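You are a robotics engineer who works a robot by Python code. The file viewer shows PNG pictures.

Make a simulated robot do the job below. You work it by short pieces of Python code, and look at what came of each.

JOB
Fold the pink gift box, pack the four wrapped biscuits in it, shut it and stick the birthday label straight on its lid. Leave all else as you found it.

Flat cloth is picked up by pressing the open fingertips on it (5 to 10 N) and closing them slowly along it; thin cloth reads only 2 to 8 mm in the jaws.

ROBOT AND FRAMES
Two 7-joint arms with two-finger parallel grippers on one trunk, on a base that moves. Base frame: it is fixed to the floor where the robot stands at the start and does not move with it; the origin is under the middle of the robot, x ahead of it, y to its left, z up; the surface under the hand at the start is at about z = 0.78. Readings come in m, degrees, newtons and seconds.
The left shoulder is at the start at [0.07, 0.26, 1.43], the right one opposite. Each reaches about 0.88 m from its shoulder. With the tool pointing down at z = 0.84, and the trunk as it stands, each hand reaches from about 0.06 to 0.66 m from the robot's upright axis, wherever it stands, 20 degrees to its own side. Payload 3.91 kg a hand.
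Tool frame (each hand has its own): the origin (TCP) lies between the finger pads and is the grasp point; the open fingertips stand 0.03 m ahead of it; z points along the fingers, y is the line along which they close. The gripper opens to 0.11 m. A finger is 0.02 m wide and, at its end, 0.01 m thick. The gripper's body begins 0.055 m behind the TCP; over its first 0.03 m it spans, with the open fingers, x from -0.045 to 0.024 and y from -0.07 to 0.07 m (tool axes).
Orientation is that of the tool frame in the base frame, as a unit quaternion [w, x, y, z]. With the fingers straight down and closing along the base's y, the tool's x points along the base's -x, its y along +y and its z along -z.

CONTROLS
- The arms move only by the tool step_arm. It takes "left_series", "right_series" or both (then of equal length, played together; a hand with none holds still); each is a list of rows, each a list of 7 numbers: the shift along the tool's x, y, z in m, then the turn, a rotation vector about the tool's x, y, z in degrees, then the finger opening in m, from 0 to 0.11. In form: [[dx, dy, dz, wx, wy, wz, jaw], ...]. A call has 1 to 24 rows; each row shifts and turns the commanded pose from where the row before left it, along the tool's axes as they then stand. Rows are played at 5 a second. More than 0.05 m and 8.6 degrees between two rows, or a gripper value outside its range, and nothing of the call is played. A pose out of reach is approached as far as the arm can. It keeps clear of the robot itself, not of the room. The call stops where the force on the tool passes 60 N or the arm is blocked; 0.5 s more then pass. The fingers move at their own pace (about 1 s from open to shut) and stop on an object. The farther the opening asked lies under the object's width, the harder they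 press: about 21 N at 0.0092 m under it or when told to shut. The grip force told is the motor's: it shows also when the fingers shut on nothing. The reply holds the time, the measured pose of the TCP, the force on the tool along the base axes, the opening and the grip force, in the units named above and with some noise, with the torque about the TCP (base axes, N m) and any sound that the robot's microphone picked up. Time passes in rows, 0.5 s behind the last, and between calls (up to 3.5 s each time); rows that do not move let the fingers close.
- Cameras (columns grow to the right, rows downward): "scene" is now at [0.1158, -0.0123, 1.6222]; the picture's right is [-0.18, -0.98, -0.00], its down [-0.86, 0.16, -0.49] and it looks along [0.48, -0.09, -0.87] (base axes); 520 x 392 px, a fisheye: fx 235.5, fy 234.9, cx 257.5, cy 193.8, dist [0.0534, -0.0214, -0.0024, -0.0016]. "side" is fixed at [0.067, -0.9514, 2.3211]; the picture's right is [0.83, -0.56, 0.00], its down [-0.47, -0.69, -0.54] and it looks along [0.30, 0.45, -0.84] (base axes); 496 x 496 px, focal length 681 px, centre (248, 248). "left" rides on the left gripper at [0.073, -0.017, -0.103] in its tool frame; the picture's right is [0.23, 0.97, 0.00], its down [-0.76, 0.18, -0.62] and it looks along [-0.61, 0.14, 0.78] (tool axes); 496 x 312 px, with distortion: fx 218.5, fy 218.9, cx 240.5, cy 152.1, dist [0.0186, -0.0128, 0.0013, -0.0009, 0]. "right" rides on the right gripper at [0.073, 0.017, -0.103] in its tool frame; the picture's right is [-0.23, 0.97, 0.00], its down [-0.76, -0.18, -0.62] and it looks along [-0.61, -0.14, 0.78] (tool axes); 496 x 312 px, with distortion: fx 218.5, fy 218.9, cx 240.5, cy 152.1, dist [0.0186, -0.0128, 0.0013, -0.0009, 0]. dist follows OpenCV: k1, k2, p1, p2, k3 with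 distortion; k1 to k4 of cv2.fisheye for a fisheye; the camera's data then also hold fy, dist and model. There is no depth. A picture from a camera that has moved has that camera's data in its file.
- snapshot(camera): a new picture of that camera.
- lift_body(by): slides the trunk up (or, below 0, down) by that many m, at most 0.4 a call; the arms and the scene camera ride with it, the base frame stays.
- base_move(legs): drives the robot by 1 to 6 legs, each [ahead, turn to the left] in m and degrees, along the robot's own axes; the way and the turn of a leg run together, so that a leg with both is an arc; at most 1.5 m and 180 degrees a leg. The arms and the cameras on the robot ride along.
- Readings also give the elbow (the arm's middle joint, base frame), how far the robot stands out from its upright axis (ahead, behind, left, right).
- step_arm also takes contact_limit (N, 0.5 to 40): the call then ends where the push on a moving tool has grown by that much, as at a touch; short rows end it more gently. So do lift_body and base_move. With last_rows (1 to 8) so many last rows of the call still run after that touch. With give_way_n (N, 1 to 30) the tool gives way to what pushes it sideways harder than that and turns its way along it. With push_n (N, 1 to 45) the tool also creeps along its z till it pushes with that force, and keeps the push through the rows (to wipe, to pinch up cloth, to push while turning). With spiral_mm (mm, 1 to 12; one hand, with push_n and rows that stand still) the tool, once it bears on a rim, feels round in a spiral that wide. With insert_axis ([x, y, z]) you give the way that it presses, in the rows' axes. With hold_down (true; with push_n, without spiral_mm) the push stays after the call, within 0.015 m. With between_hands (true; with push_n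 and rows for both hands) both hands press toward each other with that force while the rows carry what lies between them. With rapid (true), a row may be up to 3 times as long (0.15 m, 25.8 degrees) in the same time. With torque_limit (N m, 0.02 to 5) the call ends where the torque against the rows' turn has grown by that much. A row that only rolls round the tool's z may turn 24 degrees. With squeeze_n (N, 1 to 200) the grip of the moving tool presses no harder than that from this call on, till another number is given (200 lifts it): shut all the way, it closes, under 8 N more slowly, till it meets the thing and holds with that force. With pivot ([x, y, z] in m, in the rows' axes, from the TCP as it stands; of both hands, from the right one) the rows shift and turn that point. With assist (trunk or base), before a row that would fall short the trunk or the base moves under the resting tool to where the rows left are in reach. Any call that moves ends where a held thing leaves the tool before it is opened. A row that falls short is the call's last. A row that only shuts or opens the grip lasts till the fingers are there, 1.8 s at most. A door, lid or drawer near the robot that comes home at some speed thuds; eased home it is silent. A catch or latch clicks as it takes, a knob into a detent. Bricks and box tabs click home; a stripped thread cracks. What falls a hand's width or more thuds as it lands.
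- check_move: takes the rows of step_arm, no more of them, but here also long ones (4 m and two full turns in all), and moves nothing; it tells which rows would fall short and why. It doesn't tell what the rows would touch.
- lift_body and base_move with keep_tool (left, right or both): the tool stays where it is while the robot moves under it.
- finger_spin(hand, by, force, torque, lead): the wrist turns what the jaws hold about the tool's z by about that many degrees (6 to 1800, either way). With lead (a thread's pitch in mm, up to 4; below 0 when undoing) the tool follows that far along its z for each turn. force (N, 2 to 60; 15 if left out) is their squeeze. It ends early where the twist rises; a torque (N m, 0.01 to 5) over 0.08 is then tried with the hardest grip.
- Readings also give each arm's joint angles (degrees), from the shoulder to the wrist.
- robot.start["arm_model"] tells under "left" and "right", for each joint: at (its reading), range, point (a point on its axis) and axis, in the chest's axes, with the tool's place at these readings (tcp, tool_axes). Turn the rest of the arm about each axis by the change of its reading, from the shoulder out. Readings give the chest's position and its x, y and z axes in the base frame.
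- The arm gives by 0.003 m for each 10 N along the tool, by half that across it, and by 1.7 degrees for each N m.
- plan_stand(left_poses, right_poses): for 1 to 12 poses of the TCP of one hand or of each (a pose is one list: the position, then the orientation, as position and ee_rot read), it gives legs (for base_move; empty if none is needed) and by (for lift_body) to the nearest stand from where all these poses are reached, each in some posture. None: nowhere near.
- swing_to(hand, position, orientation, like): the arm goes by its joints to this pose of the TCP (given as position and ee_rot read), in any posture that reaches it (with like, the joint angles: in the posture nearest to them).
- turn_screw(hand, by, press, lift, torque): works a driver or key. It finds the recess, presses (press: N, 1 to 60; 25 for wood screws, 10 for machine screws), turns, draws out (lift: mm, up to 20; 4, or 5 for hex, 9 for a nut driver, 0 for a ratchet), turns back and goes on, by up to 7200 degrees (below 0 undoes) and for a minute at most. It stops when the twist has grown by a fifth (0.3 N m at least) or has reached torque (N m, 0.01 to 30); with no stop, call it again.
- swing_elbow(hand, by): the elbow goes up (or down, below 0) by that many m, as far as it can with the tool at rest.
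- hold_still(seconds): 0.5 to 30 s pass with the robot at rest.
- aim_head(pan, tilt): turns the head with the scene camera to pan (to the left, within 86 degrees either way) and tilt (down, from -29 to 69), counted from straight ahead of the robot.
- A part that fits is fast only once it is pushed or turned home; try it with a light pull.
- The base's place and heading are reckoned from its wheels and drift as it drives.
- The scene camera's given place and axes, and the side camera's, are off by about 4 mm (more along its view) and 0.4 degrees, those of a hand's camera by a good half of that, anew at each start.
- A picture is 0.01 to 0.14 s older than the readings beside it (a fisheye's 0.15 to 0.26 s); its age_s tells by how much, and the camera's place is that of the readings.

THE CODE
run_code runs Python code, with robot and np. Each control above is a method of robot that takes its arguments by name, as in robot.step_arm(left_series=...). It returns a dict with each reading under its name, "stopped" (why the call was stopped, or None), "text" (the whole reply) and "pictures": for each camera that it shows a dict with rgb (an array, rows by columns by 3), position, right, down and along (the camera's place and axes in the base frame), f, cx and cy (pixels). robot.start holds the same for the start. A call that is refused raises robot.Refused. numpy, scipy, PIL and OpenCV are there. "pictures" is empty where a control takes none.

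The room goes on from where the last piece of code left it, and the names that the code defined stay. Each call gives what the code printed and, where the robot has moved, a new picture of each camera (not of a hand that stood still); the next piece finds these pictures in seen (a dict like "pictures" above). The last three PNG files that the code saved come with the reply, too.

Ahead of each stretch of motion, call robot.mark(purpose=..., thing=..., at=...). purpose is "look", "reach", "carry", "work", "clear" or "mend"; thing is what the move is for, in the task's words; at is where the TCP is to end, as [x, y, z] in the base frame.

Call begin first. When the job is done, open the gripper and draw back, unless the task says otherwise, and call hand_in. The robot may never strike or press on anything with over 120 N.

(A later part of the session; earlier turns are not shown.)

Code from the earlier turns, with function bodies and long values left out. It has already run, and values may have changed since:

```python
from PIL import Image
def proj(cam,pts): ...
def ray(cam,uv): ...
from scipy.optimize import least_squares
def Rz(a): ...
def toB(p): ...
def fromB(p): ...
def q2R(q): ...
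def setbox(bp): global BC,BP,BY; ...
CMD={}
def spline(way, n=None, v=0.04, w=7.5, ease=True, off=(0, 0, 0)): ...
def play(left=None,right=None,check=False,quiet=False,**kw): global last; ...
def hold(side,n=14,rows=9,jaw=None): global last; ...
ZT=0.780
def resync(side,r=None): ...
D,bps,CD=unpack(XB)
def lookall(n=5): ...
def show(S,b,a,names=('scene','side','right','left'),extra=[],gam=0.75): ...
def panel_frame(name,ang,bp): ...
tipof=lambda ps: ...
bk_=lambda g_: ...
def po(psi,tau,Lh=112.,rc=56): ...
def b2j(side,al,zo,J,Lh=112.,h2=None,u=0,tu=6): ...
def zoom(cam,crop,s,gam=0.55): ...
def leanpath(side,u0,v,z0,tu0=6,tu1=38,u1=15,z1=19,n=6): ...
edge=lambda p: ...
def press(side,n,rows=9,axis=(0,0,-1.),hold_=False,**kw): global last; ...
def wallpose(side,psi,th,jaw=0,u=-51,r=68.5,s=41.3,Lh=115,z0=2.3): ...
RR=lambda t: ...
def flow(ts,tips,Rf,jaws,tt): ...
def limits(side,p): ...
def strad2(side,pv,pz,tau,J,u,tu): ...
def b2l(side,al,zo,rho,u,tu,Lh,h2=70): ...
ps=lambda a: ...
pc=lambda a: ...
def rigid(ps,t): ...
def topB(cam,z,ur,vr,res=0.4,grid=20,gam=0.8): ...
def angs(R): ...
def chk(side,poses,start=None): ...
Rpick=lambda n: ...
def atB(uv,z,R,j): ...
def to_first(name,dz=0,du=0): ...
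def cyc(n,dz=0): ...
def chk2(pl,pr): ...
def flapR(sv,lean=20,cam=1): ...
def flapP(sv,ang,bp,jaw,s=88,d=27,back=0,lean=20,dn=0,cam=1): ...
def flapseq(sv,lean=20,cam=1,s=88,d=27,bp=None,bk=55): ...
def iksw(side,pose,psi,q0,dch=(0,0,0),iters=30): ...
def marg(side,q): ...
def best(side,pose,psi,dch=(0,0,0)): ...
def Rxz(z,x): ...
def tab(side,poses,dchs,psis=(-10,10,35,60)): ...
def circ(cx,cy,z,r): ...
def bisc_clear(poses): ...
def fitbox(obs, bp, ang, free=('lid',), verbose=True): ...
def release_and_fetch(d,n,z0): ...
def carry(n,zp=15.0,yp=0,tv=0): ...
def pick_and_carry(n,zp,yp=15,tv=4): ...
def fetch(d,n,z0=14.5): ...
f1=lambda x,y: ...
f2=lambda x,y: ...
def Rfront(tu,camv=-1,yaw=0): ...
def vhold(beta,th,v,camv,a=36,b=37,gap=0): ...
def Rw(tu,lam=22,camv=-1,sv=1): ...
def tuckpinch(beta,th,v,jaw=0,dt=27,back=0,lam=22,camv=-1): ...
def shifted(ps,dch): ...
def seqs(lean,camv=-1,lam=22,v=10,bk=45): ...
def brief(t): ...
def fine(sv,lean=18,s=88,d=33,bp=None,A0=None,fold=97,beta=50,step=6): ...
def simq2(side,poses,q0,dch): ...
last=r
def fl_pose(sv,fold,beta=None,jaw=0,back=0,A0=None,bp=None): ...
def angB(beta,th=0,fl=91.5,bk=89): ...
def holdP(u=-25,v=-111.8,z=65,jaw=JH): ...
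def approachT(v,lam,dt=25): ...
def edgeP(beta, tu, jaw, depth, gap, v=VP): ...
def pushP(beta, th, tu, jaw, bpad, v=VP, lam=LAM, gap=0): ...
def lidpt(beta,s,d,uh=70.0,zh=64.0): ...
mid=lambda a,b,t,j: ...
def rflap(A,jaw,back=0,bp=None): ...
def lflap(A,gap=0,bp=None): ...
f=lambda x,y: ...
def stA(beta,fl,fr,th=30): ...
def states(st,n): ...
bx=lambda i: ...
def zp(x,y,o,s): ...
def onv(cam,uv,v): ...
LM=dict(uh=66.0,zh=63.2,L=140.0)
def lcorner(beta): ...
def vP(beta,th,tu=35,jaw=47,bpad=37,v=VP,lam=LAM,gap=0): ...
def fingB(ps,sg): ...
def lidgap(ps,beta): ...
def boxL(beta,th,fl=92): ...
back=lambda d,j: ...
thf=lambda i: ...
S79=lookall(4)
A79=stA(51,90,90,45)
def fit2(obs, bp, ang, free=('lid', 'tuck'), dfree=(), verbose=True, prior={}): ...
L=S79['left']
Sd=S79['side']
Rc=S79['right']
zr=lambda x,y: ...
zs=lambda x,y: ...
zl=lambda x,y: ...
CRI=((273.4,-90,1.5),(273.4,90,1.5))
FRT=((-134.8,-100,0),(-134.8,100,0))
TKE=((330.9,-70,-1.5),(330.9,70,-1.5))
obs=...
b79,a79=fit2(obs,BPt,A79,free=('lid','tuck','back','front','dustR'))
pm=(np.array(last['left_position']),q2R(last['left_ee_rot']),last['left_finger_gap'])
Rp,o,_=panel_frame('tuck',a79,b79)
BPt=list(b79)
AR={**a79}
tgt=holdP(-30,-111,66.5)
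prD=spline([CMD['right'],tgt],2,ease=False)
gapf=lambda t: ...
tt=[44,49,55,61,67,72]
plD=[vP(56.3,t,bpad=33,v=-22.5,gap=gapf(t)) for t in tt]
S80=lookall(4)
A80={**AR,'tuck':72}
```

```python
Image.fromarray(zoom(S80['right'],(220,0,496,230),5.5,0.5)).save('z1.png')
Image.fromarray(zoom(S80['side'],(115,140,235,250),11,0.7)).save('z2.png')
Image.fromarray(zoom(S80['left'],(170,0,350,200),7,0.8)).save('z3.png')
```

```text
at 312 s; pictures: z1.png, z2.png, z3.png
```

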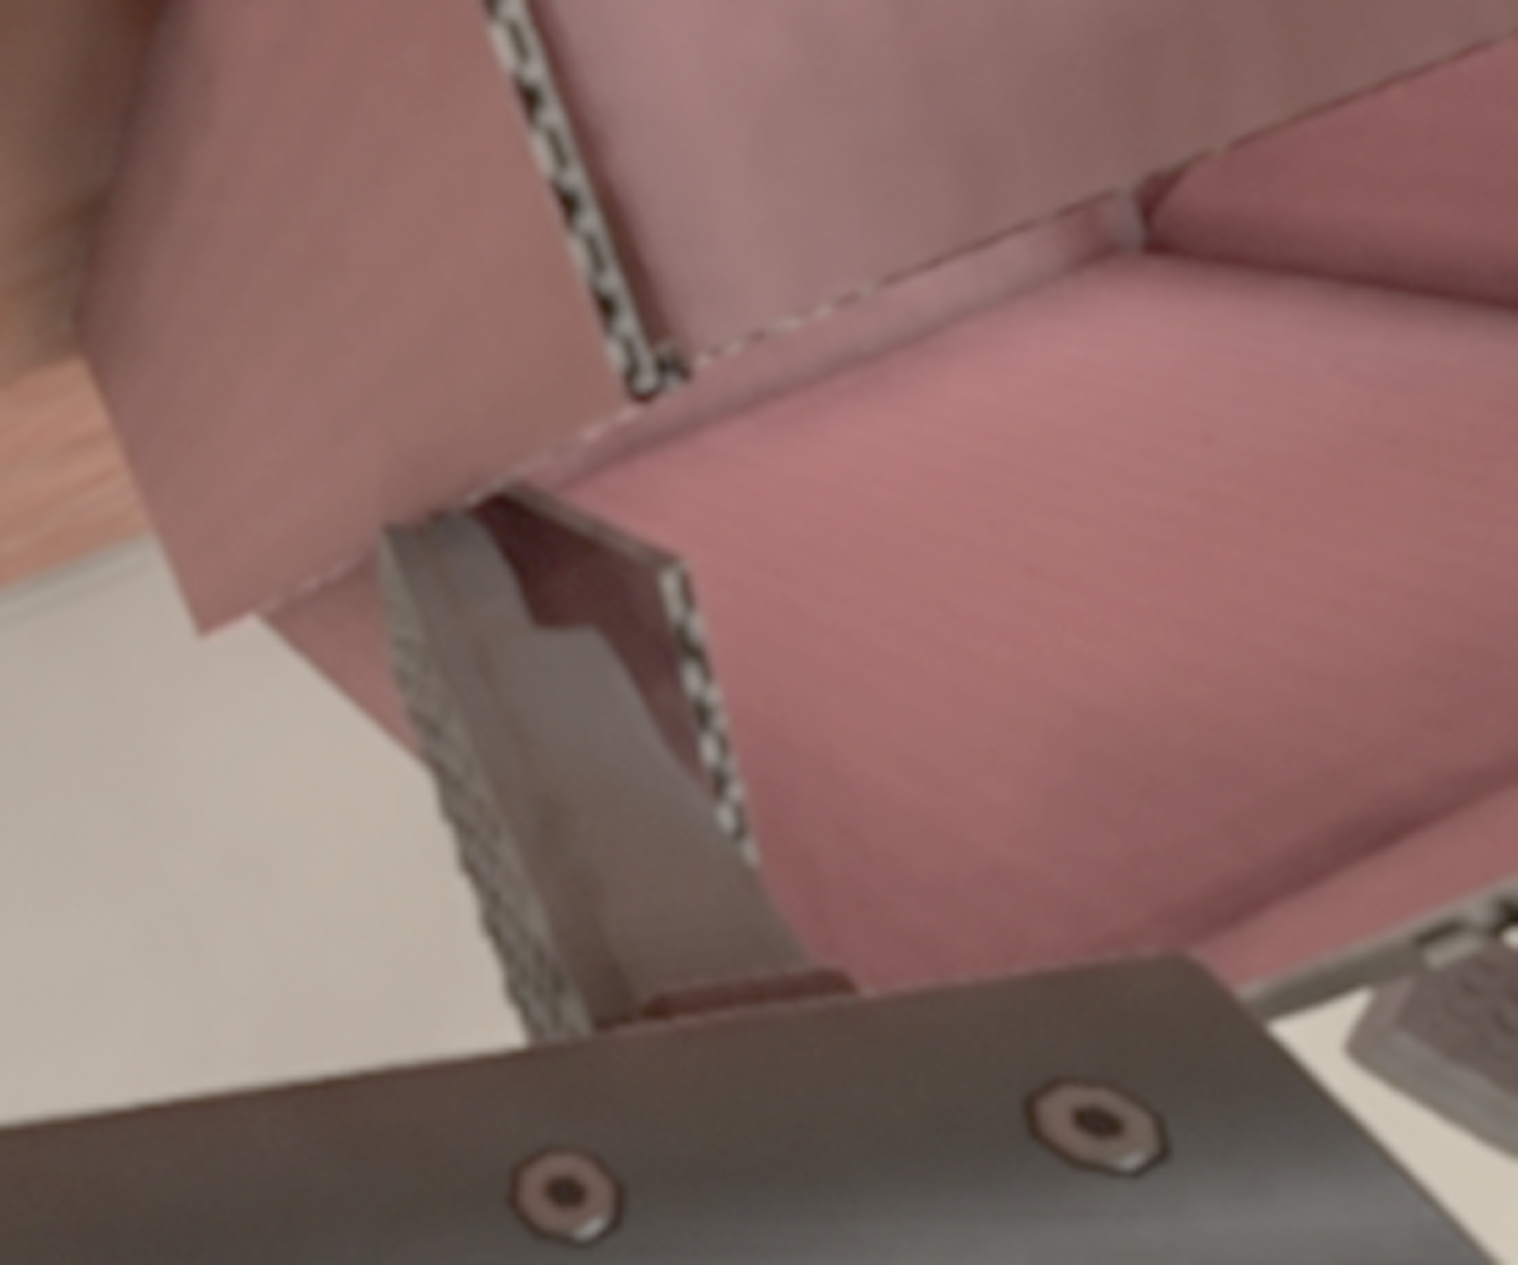

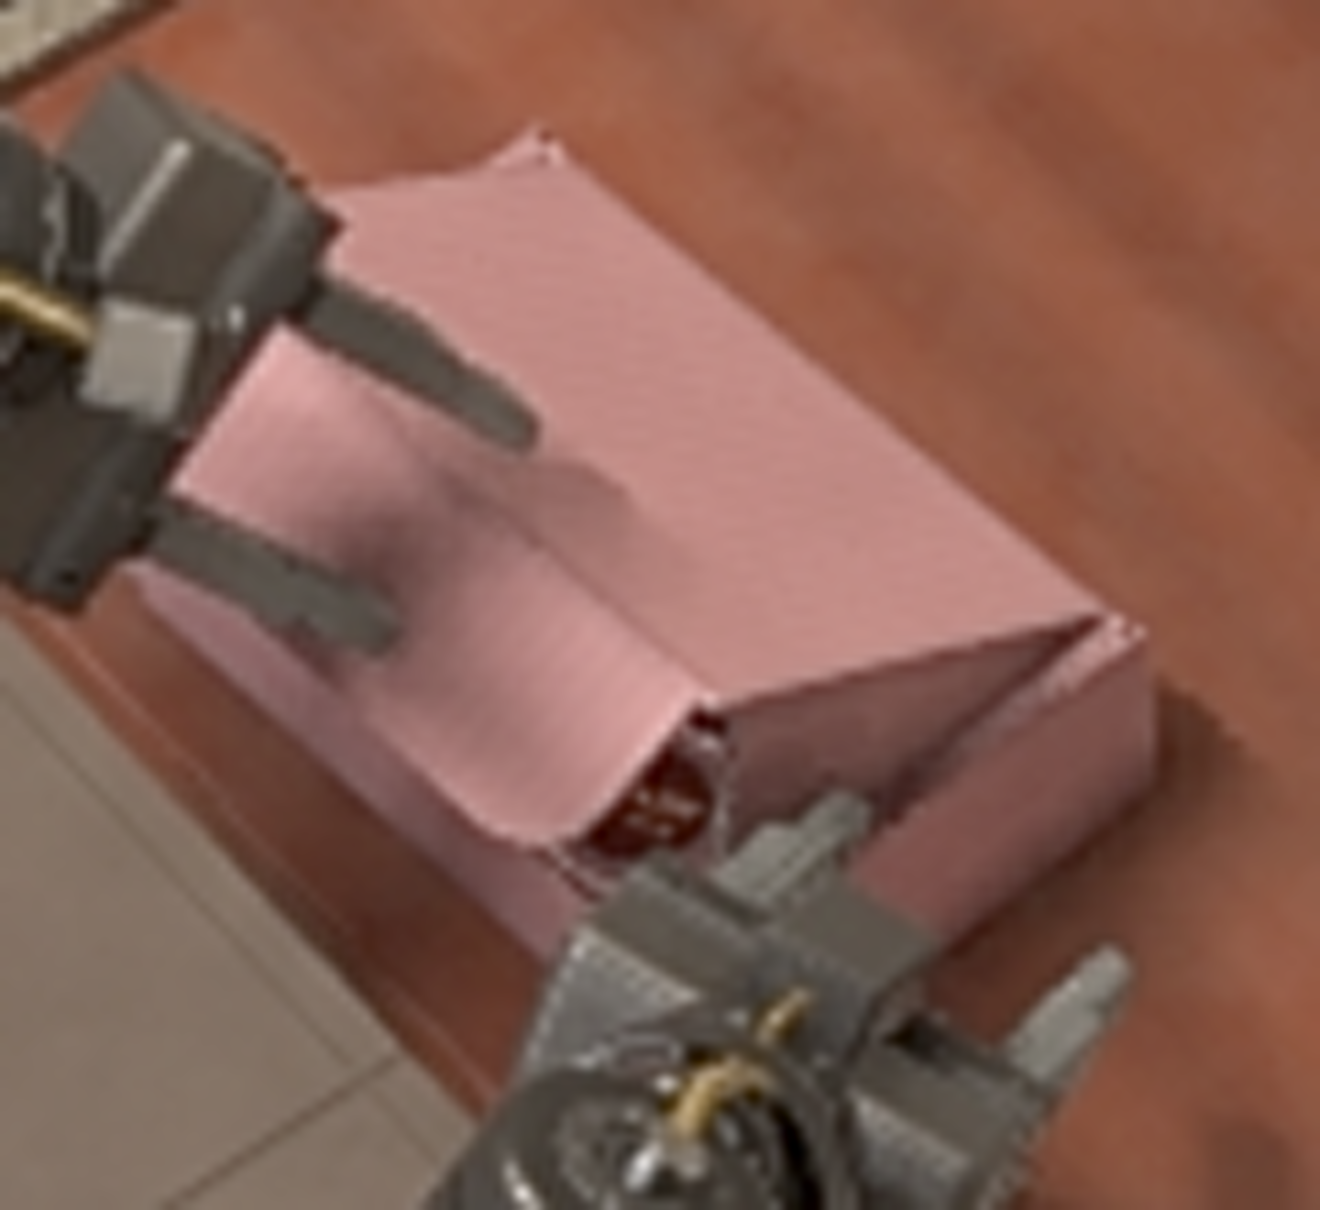

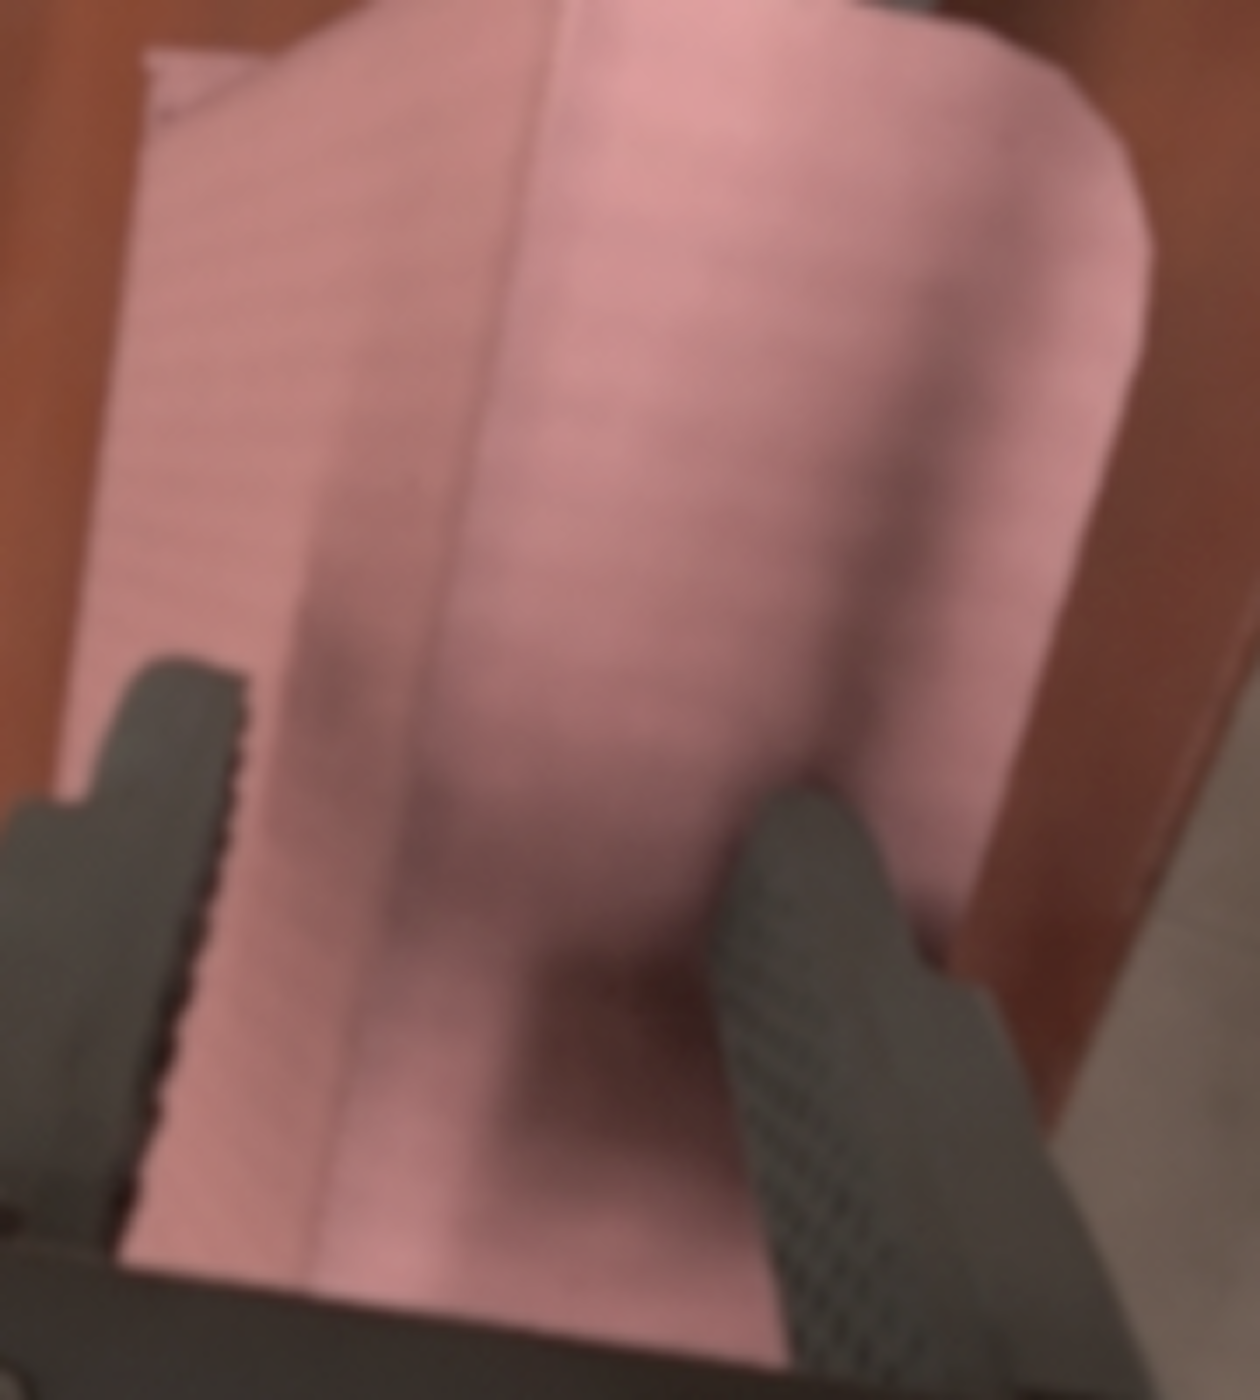

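```python
L=S80['left'];Sd=S80['side'];Rc=S80['right']
zl=lambda x,y:zp(x,y,(170,0),7)
CRO=((270.5,-90,-1.5),(270.5,90,-1.5))
obs=[(Rc,None,(-71.5,-113.5,64.5),zr(637,402)),(Rc,None,(71.5,-113.5,64.5),zr(202,637)),(Rc,None,(71.5,-114,0),zr(75,335)),
 (Rc,'lid',(134.9,101,1.5),zr(1143,250)),(Rc,'lid',((134.9,-90,1.5),(134.9,90,1.5)),zr(570,490)),(Rc,'lid',CRI,zr(1200,935)),(Rc,'lid',CRI,zr(1515,775)),
 (Rc,'dustR',(248.7,-155.9,0),zr(675,567)),(Rc,'front',FRT,zr(700,360)),(Rc,'front',FRT,zr(1120,190)),(Rc,'tuck',(330.9,-75.6,0),zr(1430,935)),(Rc,'tuck',((330.9,-70,0),(330.9,70,0)),zr(1510,905)),
 (Sd,'lid',(273.4,-102.5,-1.5),zs(722,712)),(Sd,None,(71.5,-113.5,65),zs(1143,633)),(Sd,None,(73,-114,0),zs(1156,775)),(Sd,None,(71.5,113.5,65),zs(537,130)),
 (L,None,(71.5,-113.5,65),zl(145,52)),(L,'lid',(134.9,-102.5,-1.5),zl(148,128)),(L,'tuck',TKE,zl(1140,360)),(L,'tuck',TKE,zl(965,905)),
 (L,'lid',CRO,zl(550,50)),(L,'lid',CRO,zl(310,1270))]
b80,a80=fit2(obs,BPt,A80,free=('lid','tuck','back','front','dustR'))
show(S80,b80,a80,names=('right','left'))
def state(b,a):
    for n,pt in [('lid',(134.9,0,0)),('lid',(273.4,0,0)),('tuck',(330.9,0,0)),('front',(-134.8,0,1.5))]:
        Rp,o,_=panel_frame(n,a,b); print(n,np.round(toB(Rp@np.array(pt)/1000+o)*1000,1),end='; ')
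    pm=(np.array(last['left_position']),q2R(last['left_ee_rot']),last['left_finger_gap'])
    Rp,o,_=panel_frame('tuck',a,b)
    print('\nlower finger in tuck frame',np.round((fromB(fingB(pm,1)/1000)-o)@Rp*1000-[273.4,0,0],1)[:5].tolist())
    Rp,o,_=panel_frame('lid',a,b)
    print('upper finger in lid frame',np.round((fromB(fingB(pm,-1)/1000)-o)@Rp*1000-[273.4,0,0],1)[:5].tolist())
state(b80,a80)
```

```text
[ 0.5303  0.1186  0.7815 11.7564] shift [-4.1 -1.9] {'lid': 61.8, 'tuck': 57.3, 'back': 87.2, 'front': 85.3, 'dustR': 93.9} beta 59.0 res [[-2.5, 0.7], [-0.0, 0.2], [-0.8, -2.5], [-0.1, -0.6], [0.8, 0.0], [-0.5, 0.0], [-0.7, 0.0], [-0.1, -0.5], [-0.0, 0.0], [0.0, 0.0], [22.6, -10.4], [-0.2, 0.0], [1.7, -1.3], [-0.3, -0.3], [-0.1, 0.8], [-1.5, 0.7], [0.6, -0.1], [-2.0, -0.2], [-1.5, 0.0], [-0.4, 0.0], [-2.2, 0.0], [-1.0, 0.0]]
lid [71.  -0.7 64.4]; lid [-47.7  -2.6 135.7]; tuck [-99.3  -3.4 110.2]; front [-79.6  -3.1  64.3]; 
lower finger in tuck frame [[30.2, -9.0, -4.1], [36.1, -8.9, -3.2], [38.8, -8.3, -4.2], [40.1, -7.3, -6.4], [31.7, -27.5, -11.7]]
upper finger in lid frame [[0.4, -9.9, -20.4], [-2.0, -10.0, -25.9], [-1.8, -9.5, -28.8], [-0.1, -8.5, -30.6], [7.6, -28.3, -23.2]]
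at 312 s; pictures: o_right.png, o_left.png
```

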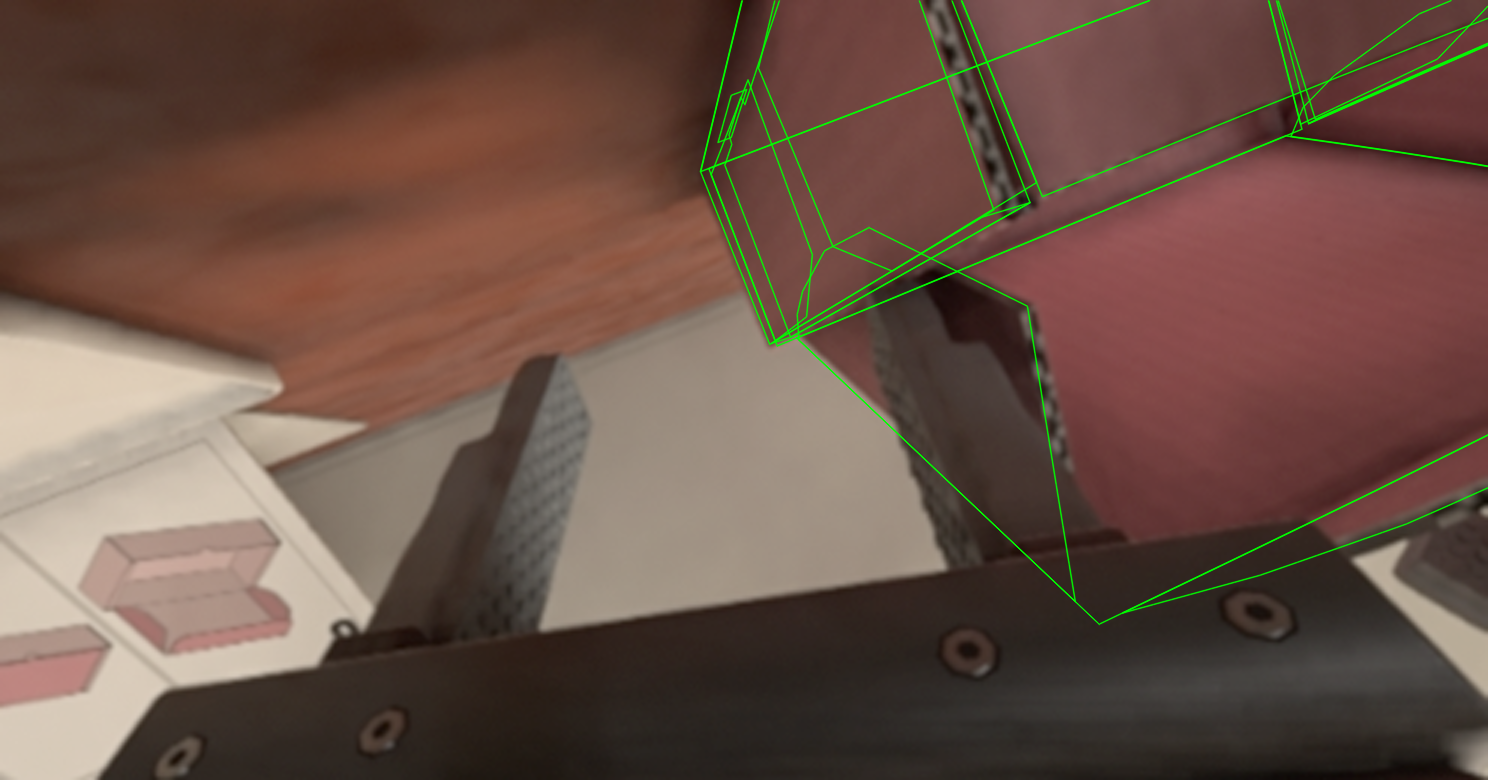

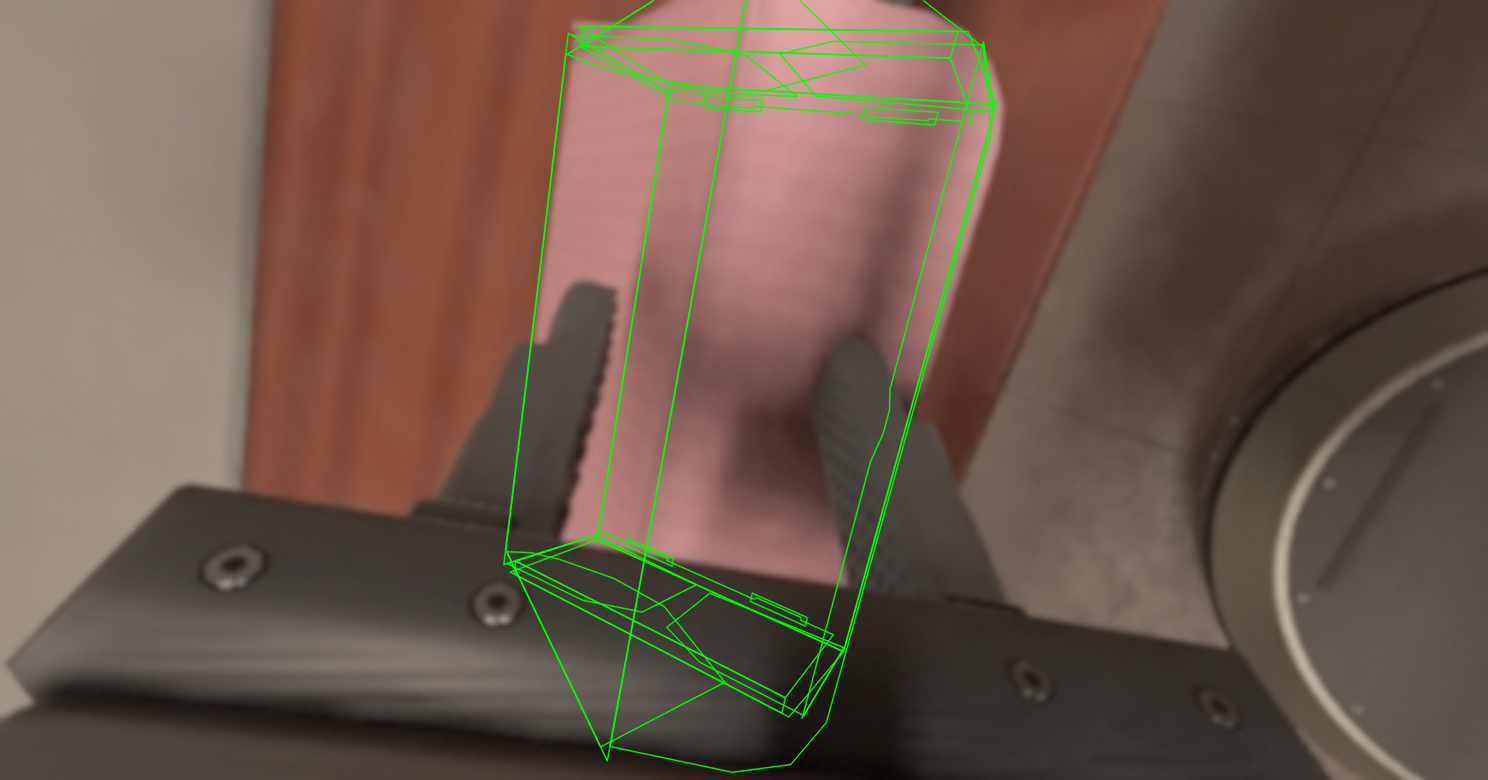

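```python
def fit3(obs,bp,ang,free=('lid','tuck'),dfree=(),verbose=True):
    D0=dict(D)
    def mk(x):
        a={**ang,**{k:ang.get(k,0)+x[i] for i,k in enumerate(free)}}; return a,dict(zip(dfree,x[len(free):]))
    def P3(n,pt,a,dd):
        b=bp; pt=np.array(pt,float)
        if n is None: return Rz(b[3])@pt/1000+[b[0],b[1],ZT]
        Rp,o,_=panel_frame(n,a,b); Rl=panel_frame('lid',a,b)[0]
        if n=='tuck' and pt[0]>300: pt[0]+=dd.get('Tk',0)
        p=Rp@pt/1000+o
        if n=='tuck' or (n=='lid' and pt[0]>250): p=p+Rl[:,0]*dd.get('Dl',0)/1000
        return p
    def res(x):
        a,dd=mk(x); r=[]
        for cam,n,pt,uv in obs:
            w=0.5 if cam.get('model')=='radial' else 1
            if np.ndim(pt)==1: r+=list((np.ravel(proj(cam,P3(n,pt,a,dd)))-uv)*w)
            else:
                p,q=P3(n,pt[0],a,dd),P3(n,pt[1],a,dd); nn=np.cross(p-cam['position'],q-cam['position']); nn/=np.linalg.norm(nn)
                r+=[float(ray(cam,uv)[0]@nn)*cam['f']*w,0]
        return np.array(r)
    o=least_squares(res,np.zeros(len(free)+len(dfree)),loss='soft_l1',f_scale=0.6); a,dd=mk(o.x)
    if verbose:
        print({k:round(float(a[k]),1) for k in free},{k:round(float(v),1) for k,v in dd.items()},'beta %.1f'%(a['lid']+a['back']-90),'res',np.round(o.fun.reshape(-1,2),1).tolist())
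        print('  corner',np.round(toB(P3('lid',(273.4,0,0),a,dd))*1000,1),'edge',np.round(toB(P3('tuck',(330.9,0,0),a,dd))*1000,1))
    return a,dd
obs2=[o for i,o in enumerate(obs) if i!=10]
a80,dd=fit3(obs2,BPt,A80,free=('lid','tuck','back','front','dustR')); state(BPt,a80)
a80b,dd=fit3(obs2,BPt,A80,free=('lid','tuck','back','front','dustR'),dfree=('Dl','Tk'))
show(S80,BPt,a80,names=('right','left'))
```

```text
{'lid': 57.4, 'tuck': 58.4, 'back': 91.9, 'front': 84.2, 'dustR': 89.1} {} beta 59.3 res [[-0.8, 0.2], [0.0, 0.2], [-0.6, -2.2], [-0.0, -0.6], [0.8, 0.0], [-1.0, 0.0], [-0.9, 0.0], [-0.3, -1.2], [0.0, 0.0], [-0.0, 0.0], [0.1, 0.0], [0.1, -1.0], [0.1, -0.9], [0.4, 0.2], [-0.1, -0.5], [-0.3, 0.3], [-1.1, 0.2], [0.1, 0.0], [0.7, 0.0], [-0.4, 0.0], [-0.3, 0.0]]
  corner [-49.3  -0.  135.1] edge [-100.2   -0.   108.3]
lid [69.9 -0.  64.5]; lid [-49.3  -0.  135.1]; tuck [-100.2   -0.   108.3]; front [-76.8  -0.   64.2]; 
lower finger in tuck frame [[28.3, -12.1, -4.7], [34.2, -12.0, -3.9], [36.9, -11.5, -5.0], [38.1, -10.5, -7.2], [29.3, -30.6, -12.1]]
upper finger in lid frame [[-0.8, -12.3, -21.9], [-3.3, -12.3, -27.3], [-3.1, -11.8, -30.2], [-1.4, -10.8, -32.0], [6.0, -30.8, -24.9]]
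{'lid': 55.1, 'tuck': 57.2, 'back': 94.1, 'front': 84.2, 'dustR': 87.3} {'Dl': -3.0, 'Tk': -0.8} beta 59.1 res [[-0.8, 0.2], [0.0, 0.2], [-0.6, -2.2], [1.0, -1.1], [0.9, 0.0], [-0.2, 0.0], [-0.2, 0.0], [-0.2, -0.6], [0.0, 0.0], [-0.0, 0.0], [0.0, 0.0], [0.3, -0.8], [0.1, -0.9], [0.4, 0.2], [-0.1, -0.5], [-0.3, 0.3], [-0.3, 0.2], [-0.3, 0.0], [0.3, 0.0], [-0.2, 0.0], [-0.1, 0.0]]
  corner [-48.9   0.  133.8] edge [-99.7  -0.  108.7]
at 312 s; pictures: o_right.png, o_left.png
```

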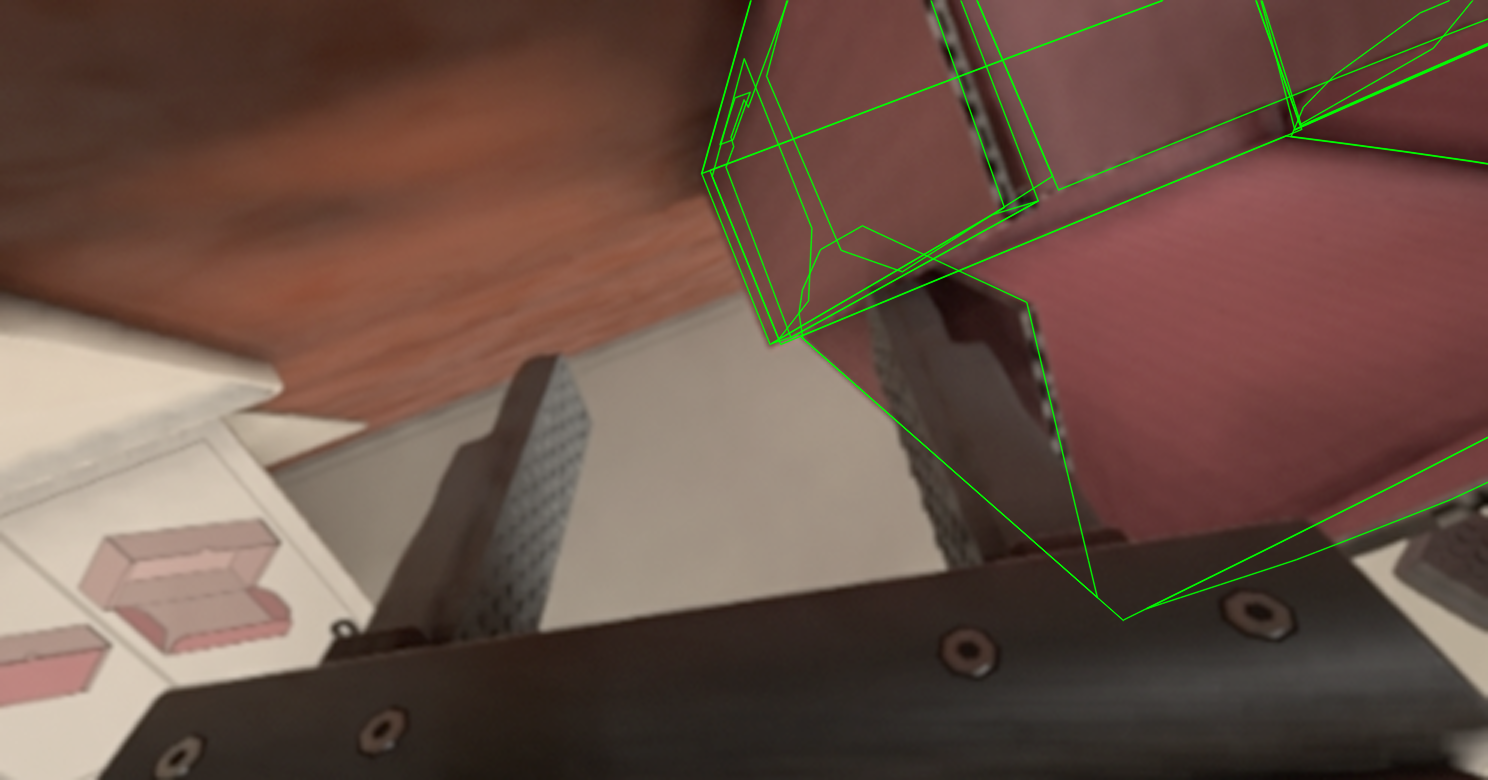

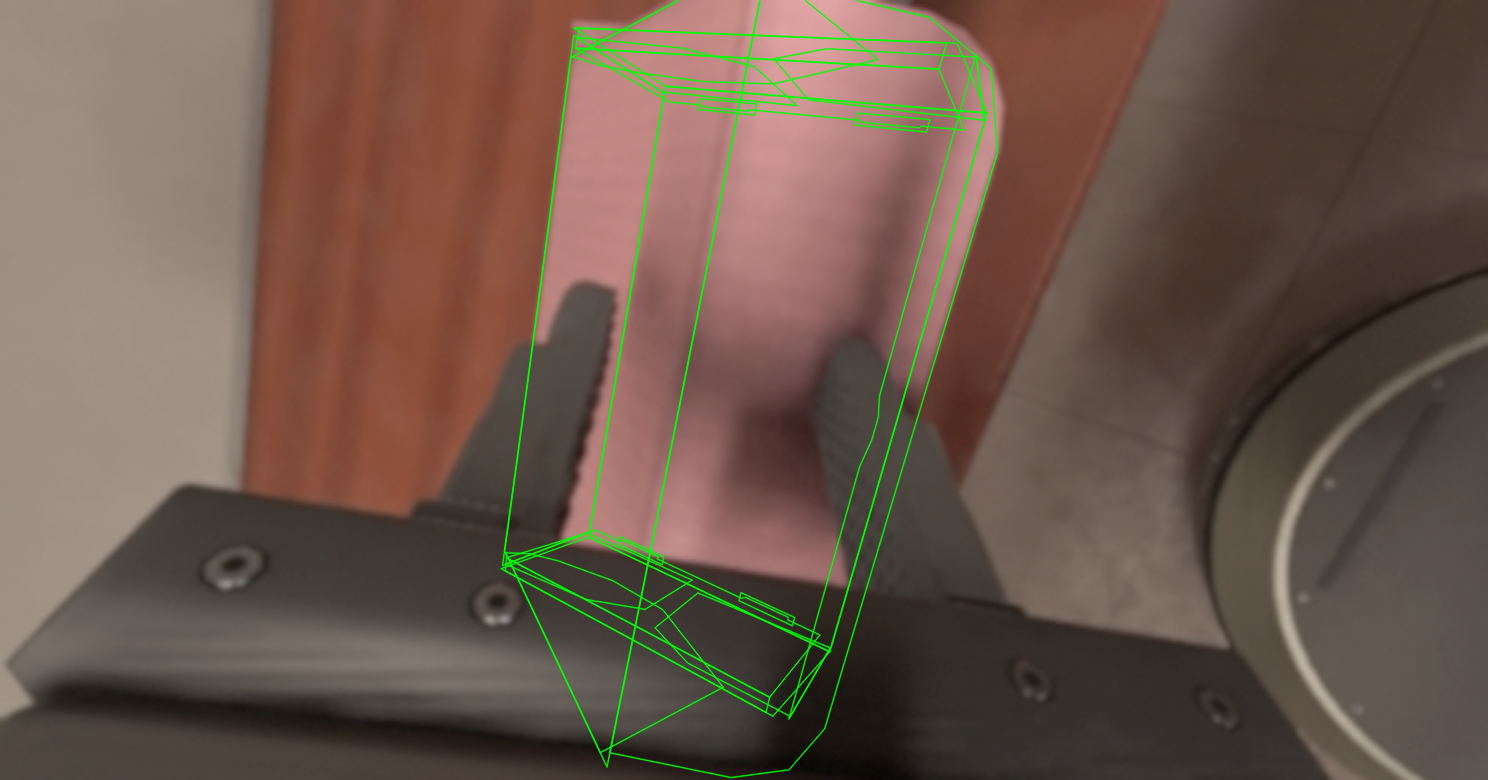

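```python
LM.update(uh=69.9,zh=64.5,L=138.5); AR={**a80}
resync('left')
print(np.round(tipof(CMD['left']),1),np.round(tipof(vP(59.3,58.4,bpad=29,v=-21.4,gap=2.4)),1))
tt=[62,68,75,82,89,95,100,103]
plE=[vP(59.3+0.7*(t-58)/45,t,bpad=29,v=-21.4,gap=2.4-1.2*(t-58)/45) for t in tt]
print(limits('left',plE),[np.round(lidgap(p,60),1).tolist() for p in plE[-3:]])
print(chk('left',plE))
robot.mark(purpose='work',thing='pink gift box (fold the tuck flap down)',at=[float(x) for x in plE[-1][0]])
r=play(plE,None,contact_limit=12)
S81=lookall(4); A81={**AR,'tuck':103,'lid':58.1}; show(S81,BPt,A81)
```

```text
[-59.1 -21.4 142.8] [-59.5 -21.4 142.6]
left 8 rows, max step 0.004 m 0.0 deg
True [[10.4, 19.6], [10.1, 22.5], [10.0, 24.3]]
every row is in reach
t 313.4 stopped: None
  left tip [-46.1 -21.  120.8] err [-1.5  0.2 -0.3] [ 0.4 -0.1 -0. ] F [-5.9  2.   3.8] T [0.09 0.19 0.01] gap 0.0477 1.1 q [ 17   6 -48  91  -5 -60 145]
  right tip [ -13.4 -146.5   65.4] err [ 0.   0.1 -0.1] [ 0.1 -0.2  0. ] F [-1.4 -5.2 25.3] T [ 1.   -0.24  0.02] gap 0.0636 0.0 q [  41   32 -105   79   30  -24   79]
  > left joints allow a turn about the tool's z of: [360.0, -50.0]
  > stops so far: 1, the hardest at 81 N
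at 313 s; pictures: scene, left, side, o_right.png, o_left.png, o_fix.png
```

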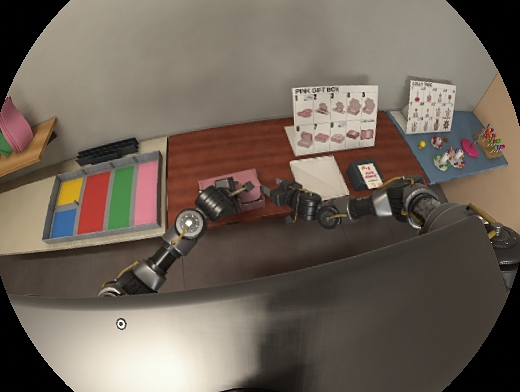

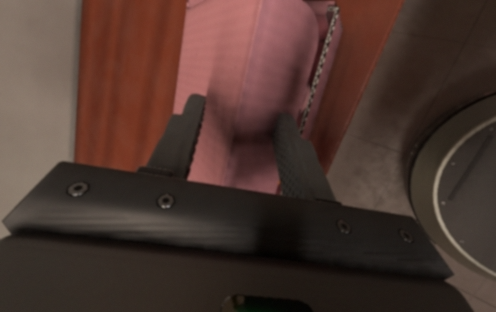

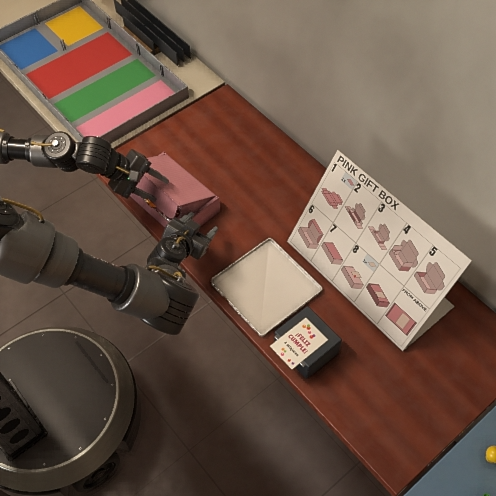

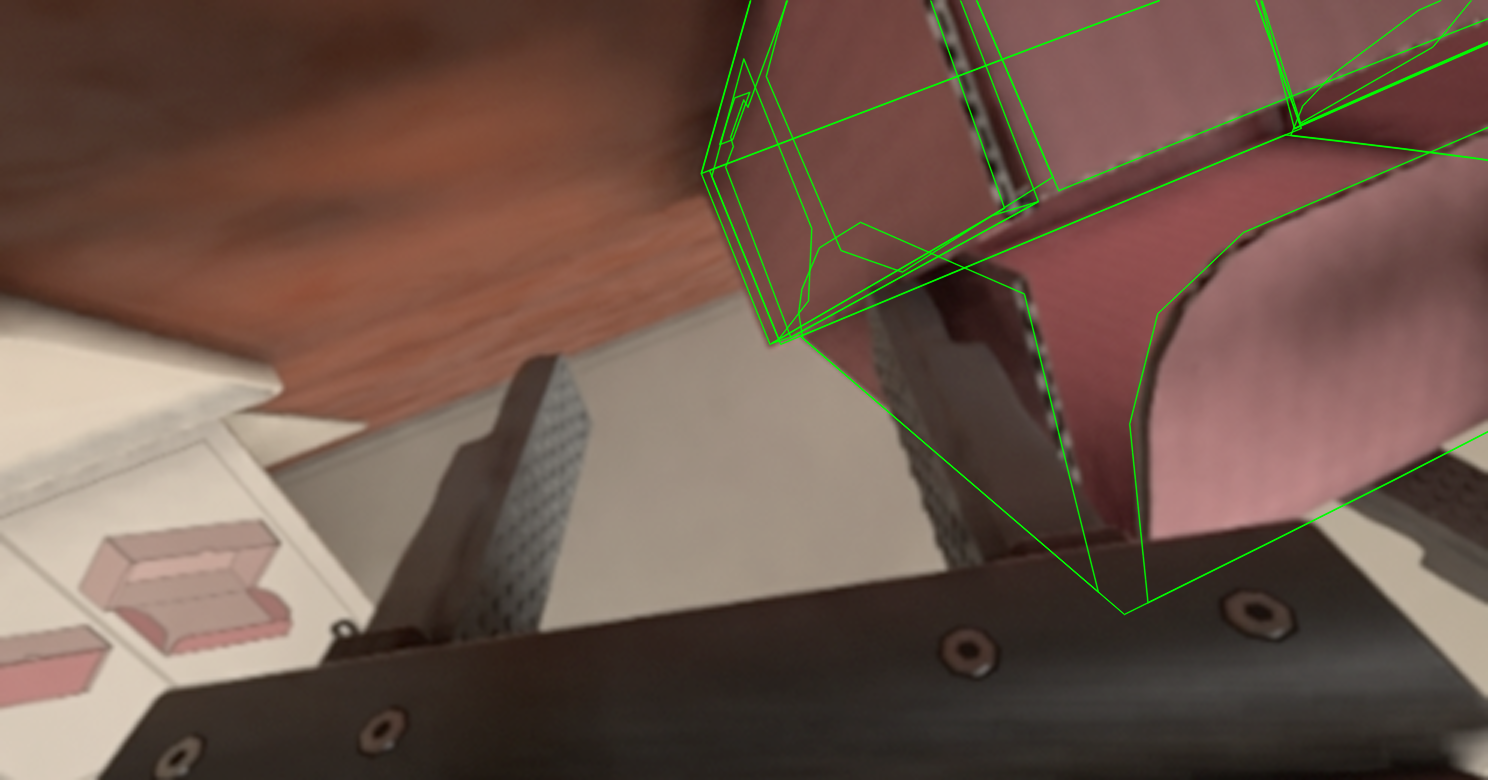

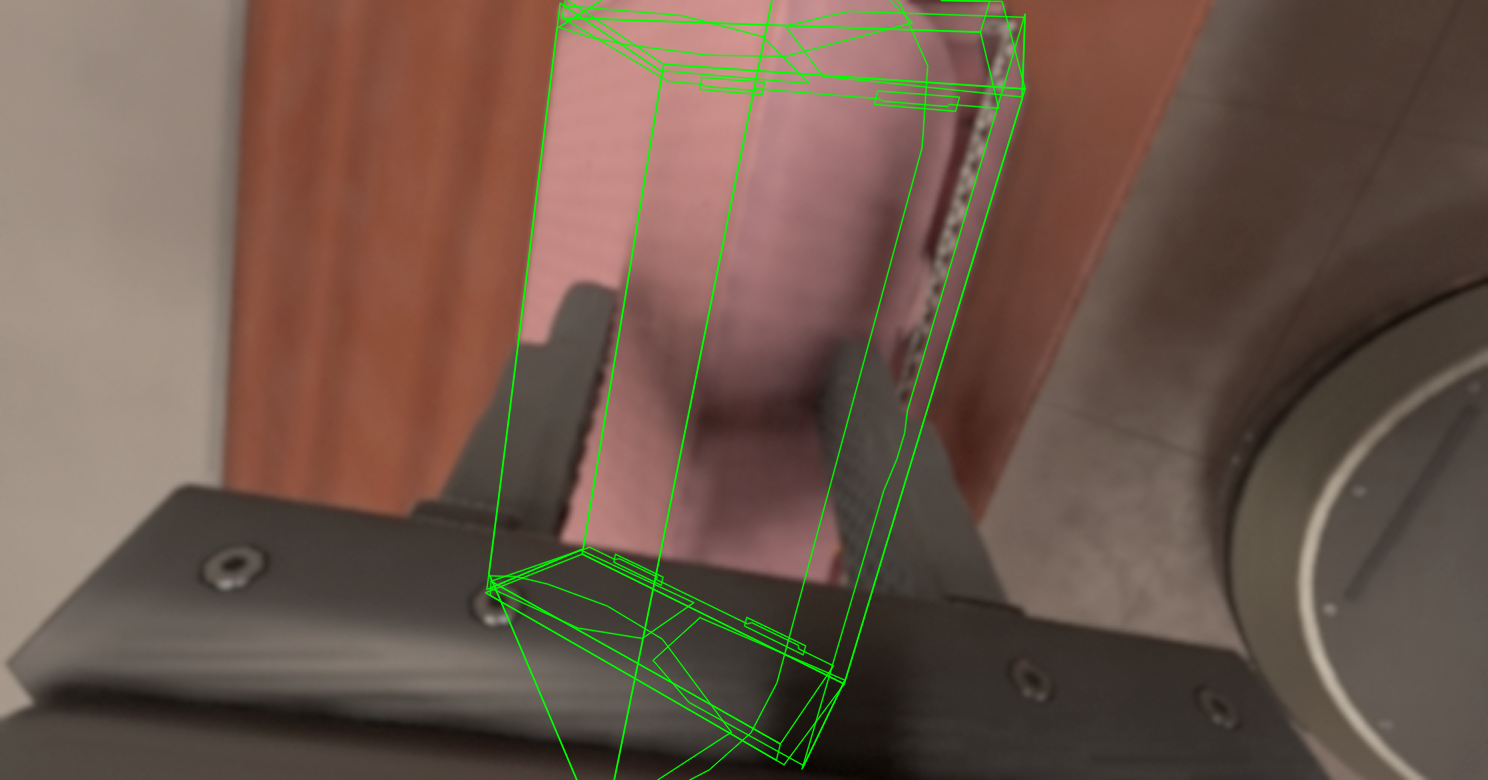

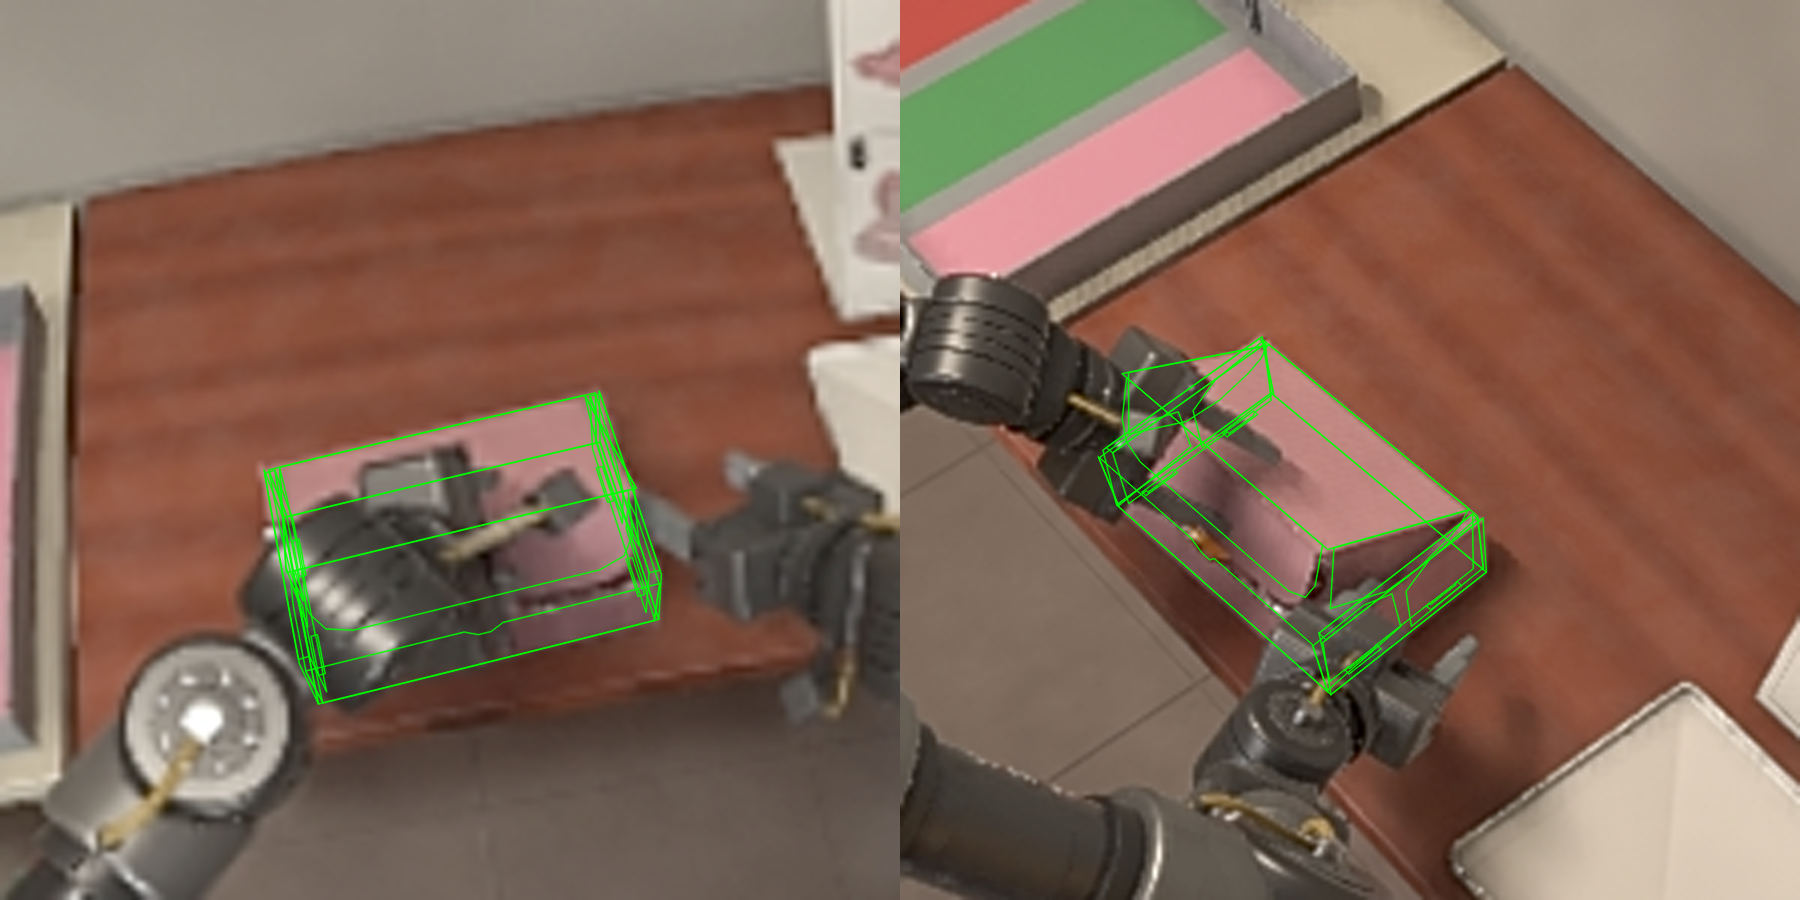

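```python
Image.fromarray(zoom(S81['right'],(220,0,496,230),5.5,0.5)).save('z1.png')
Image.fromarray(zoom(S81['side'],(115,140,235,250),11,0.7)).save('z2.png')
Image.fromarray(zoom(S81['left'],(170,0,350,200),7,0.6)).save('z3.png')
```

```text
at 313 s; pictures: z1.png, z2.png, z3.png
```

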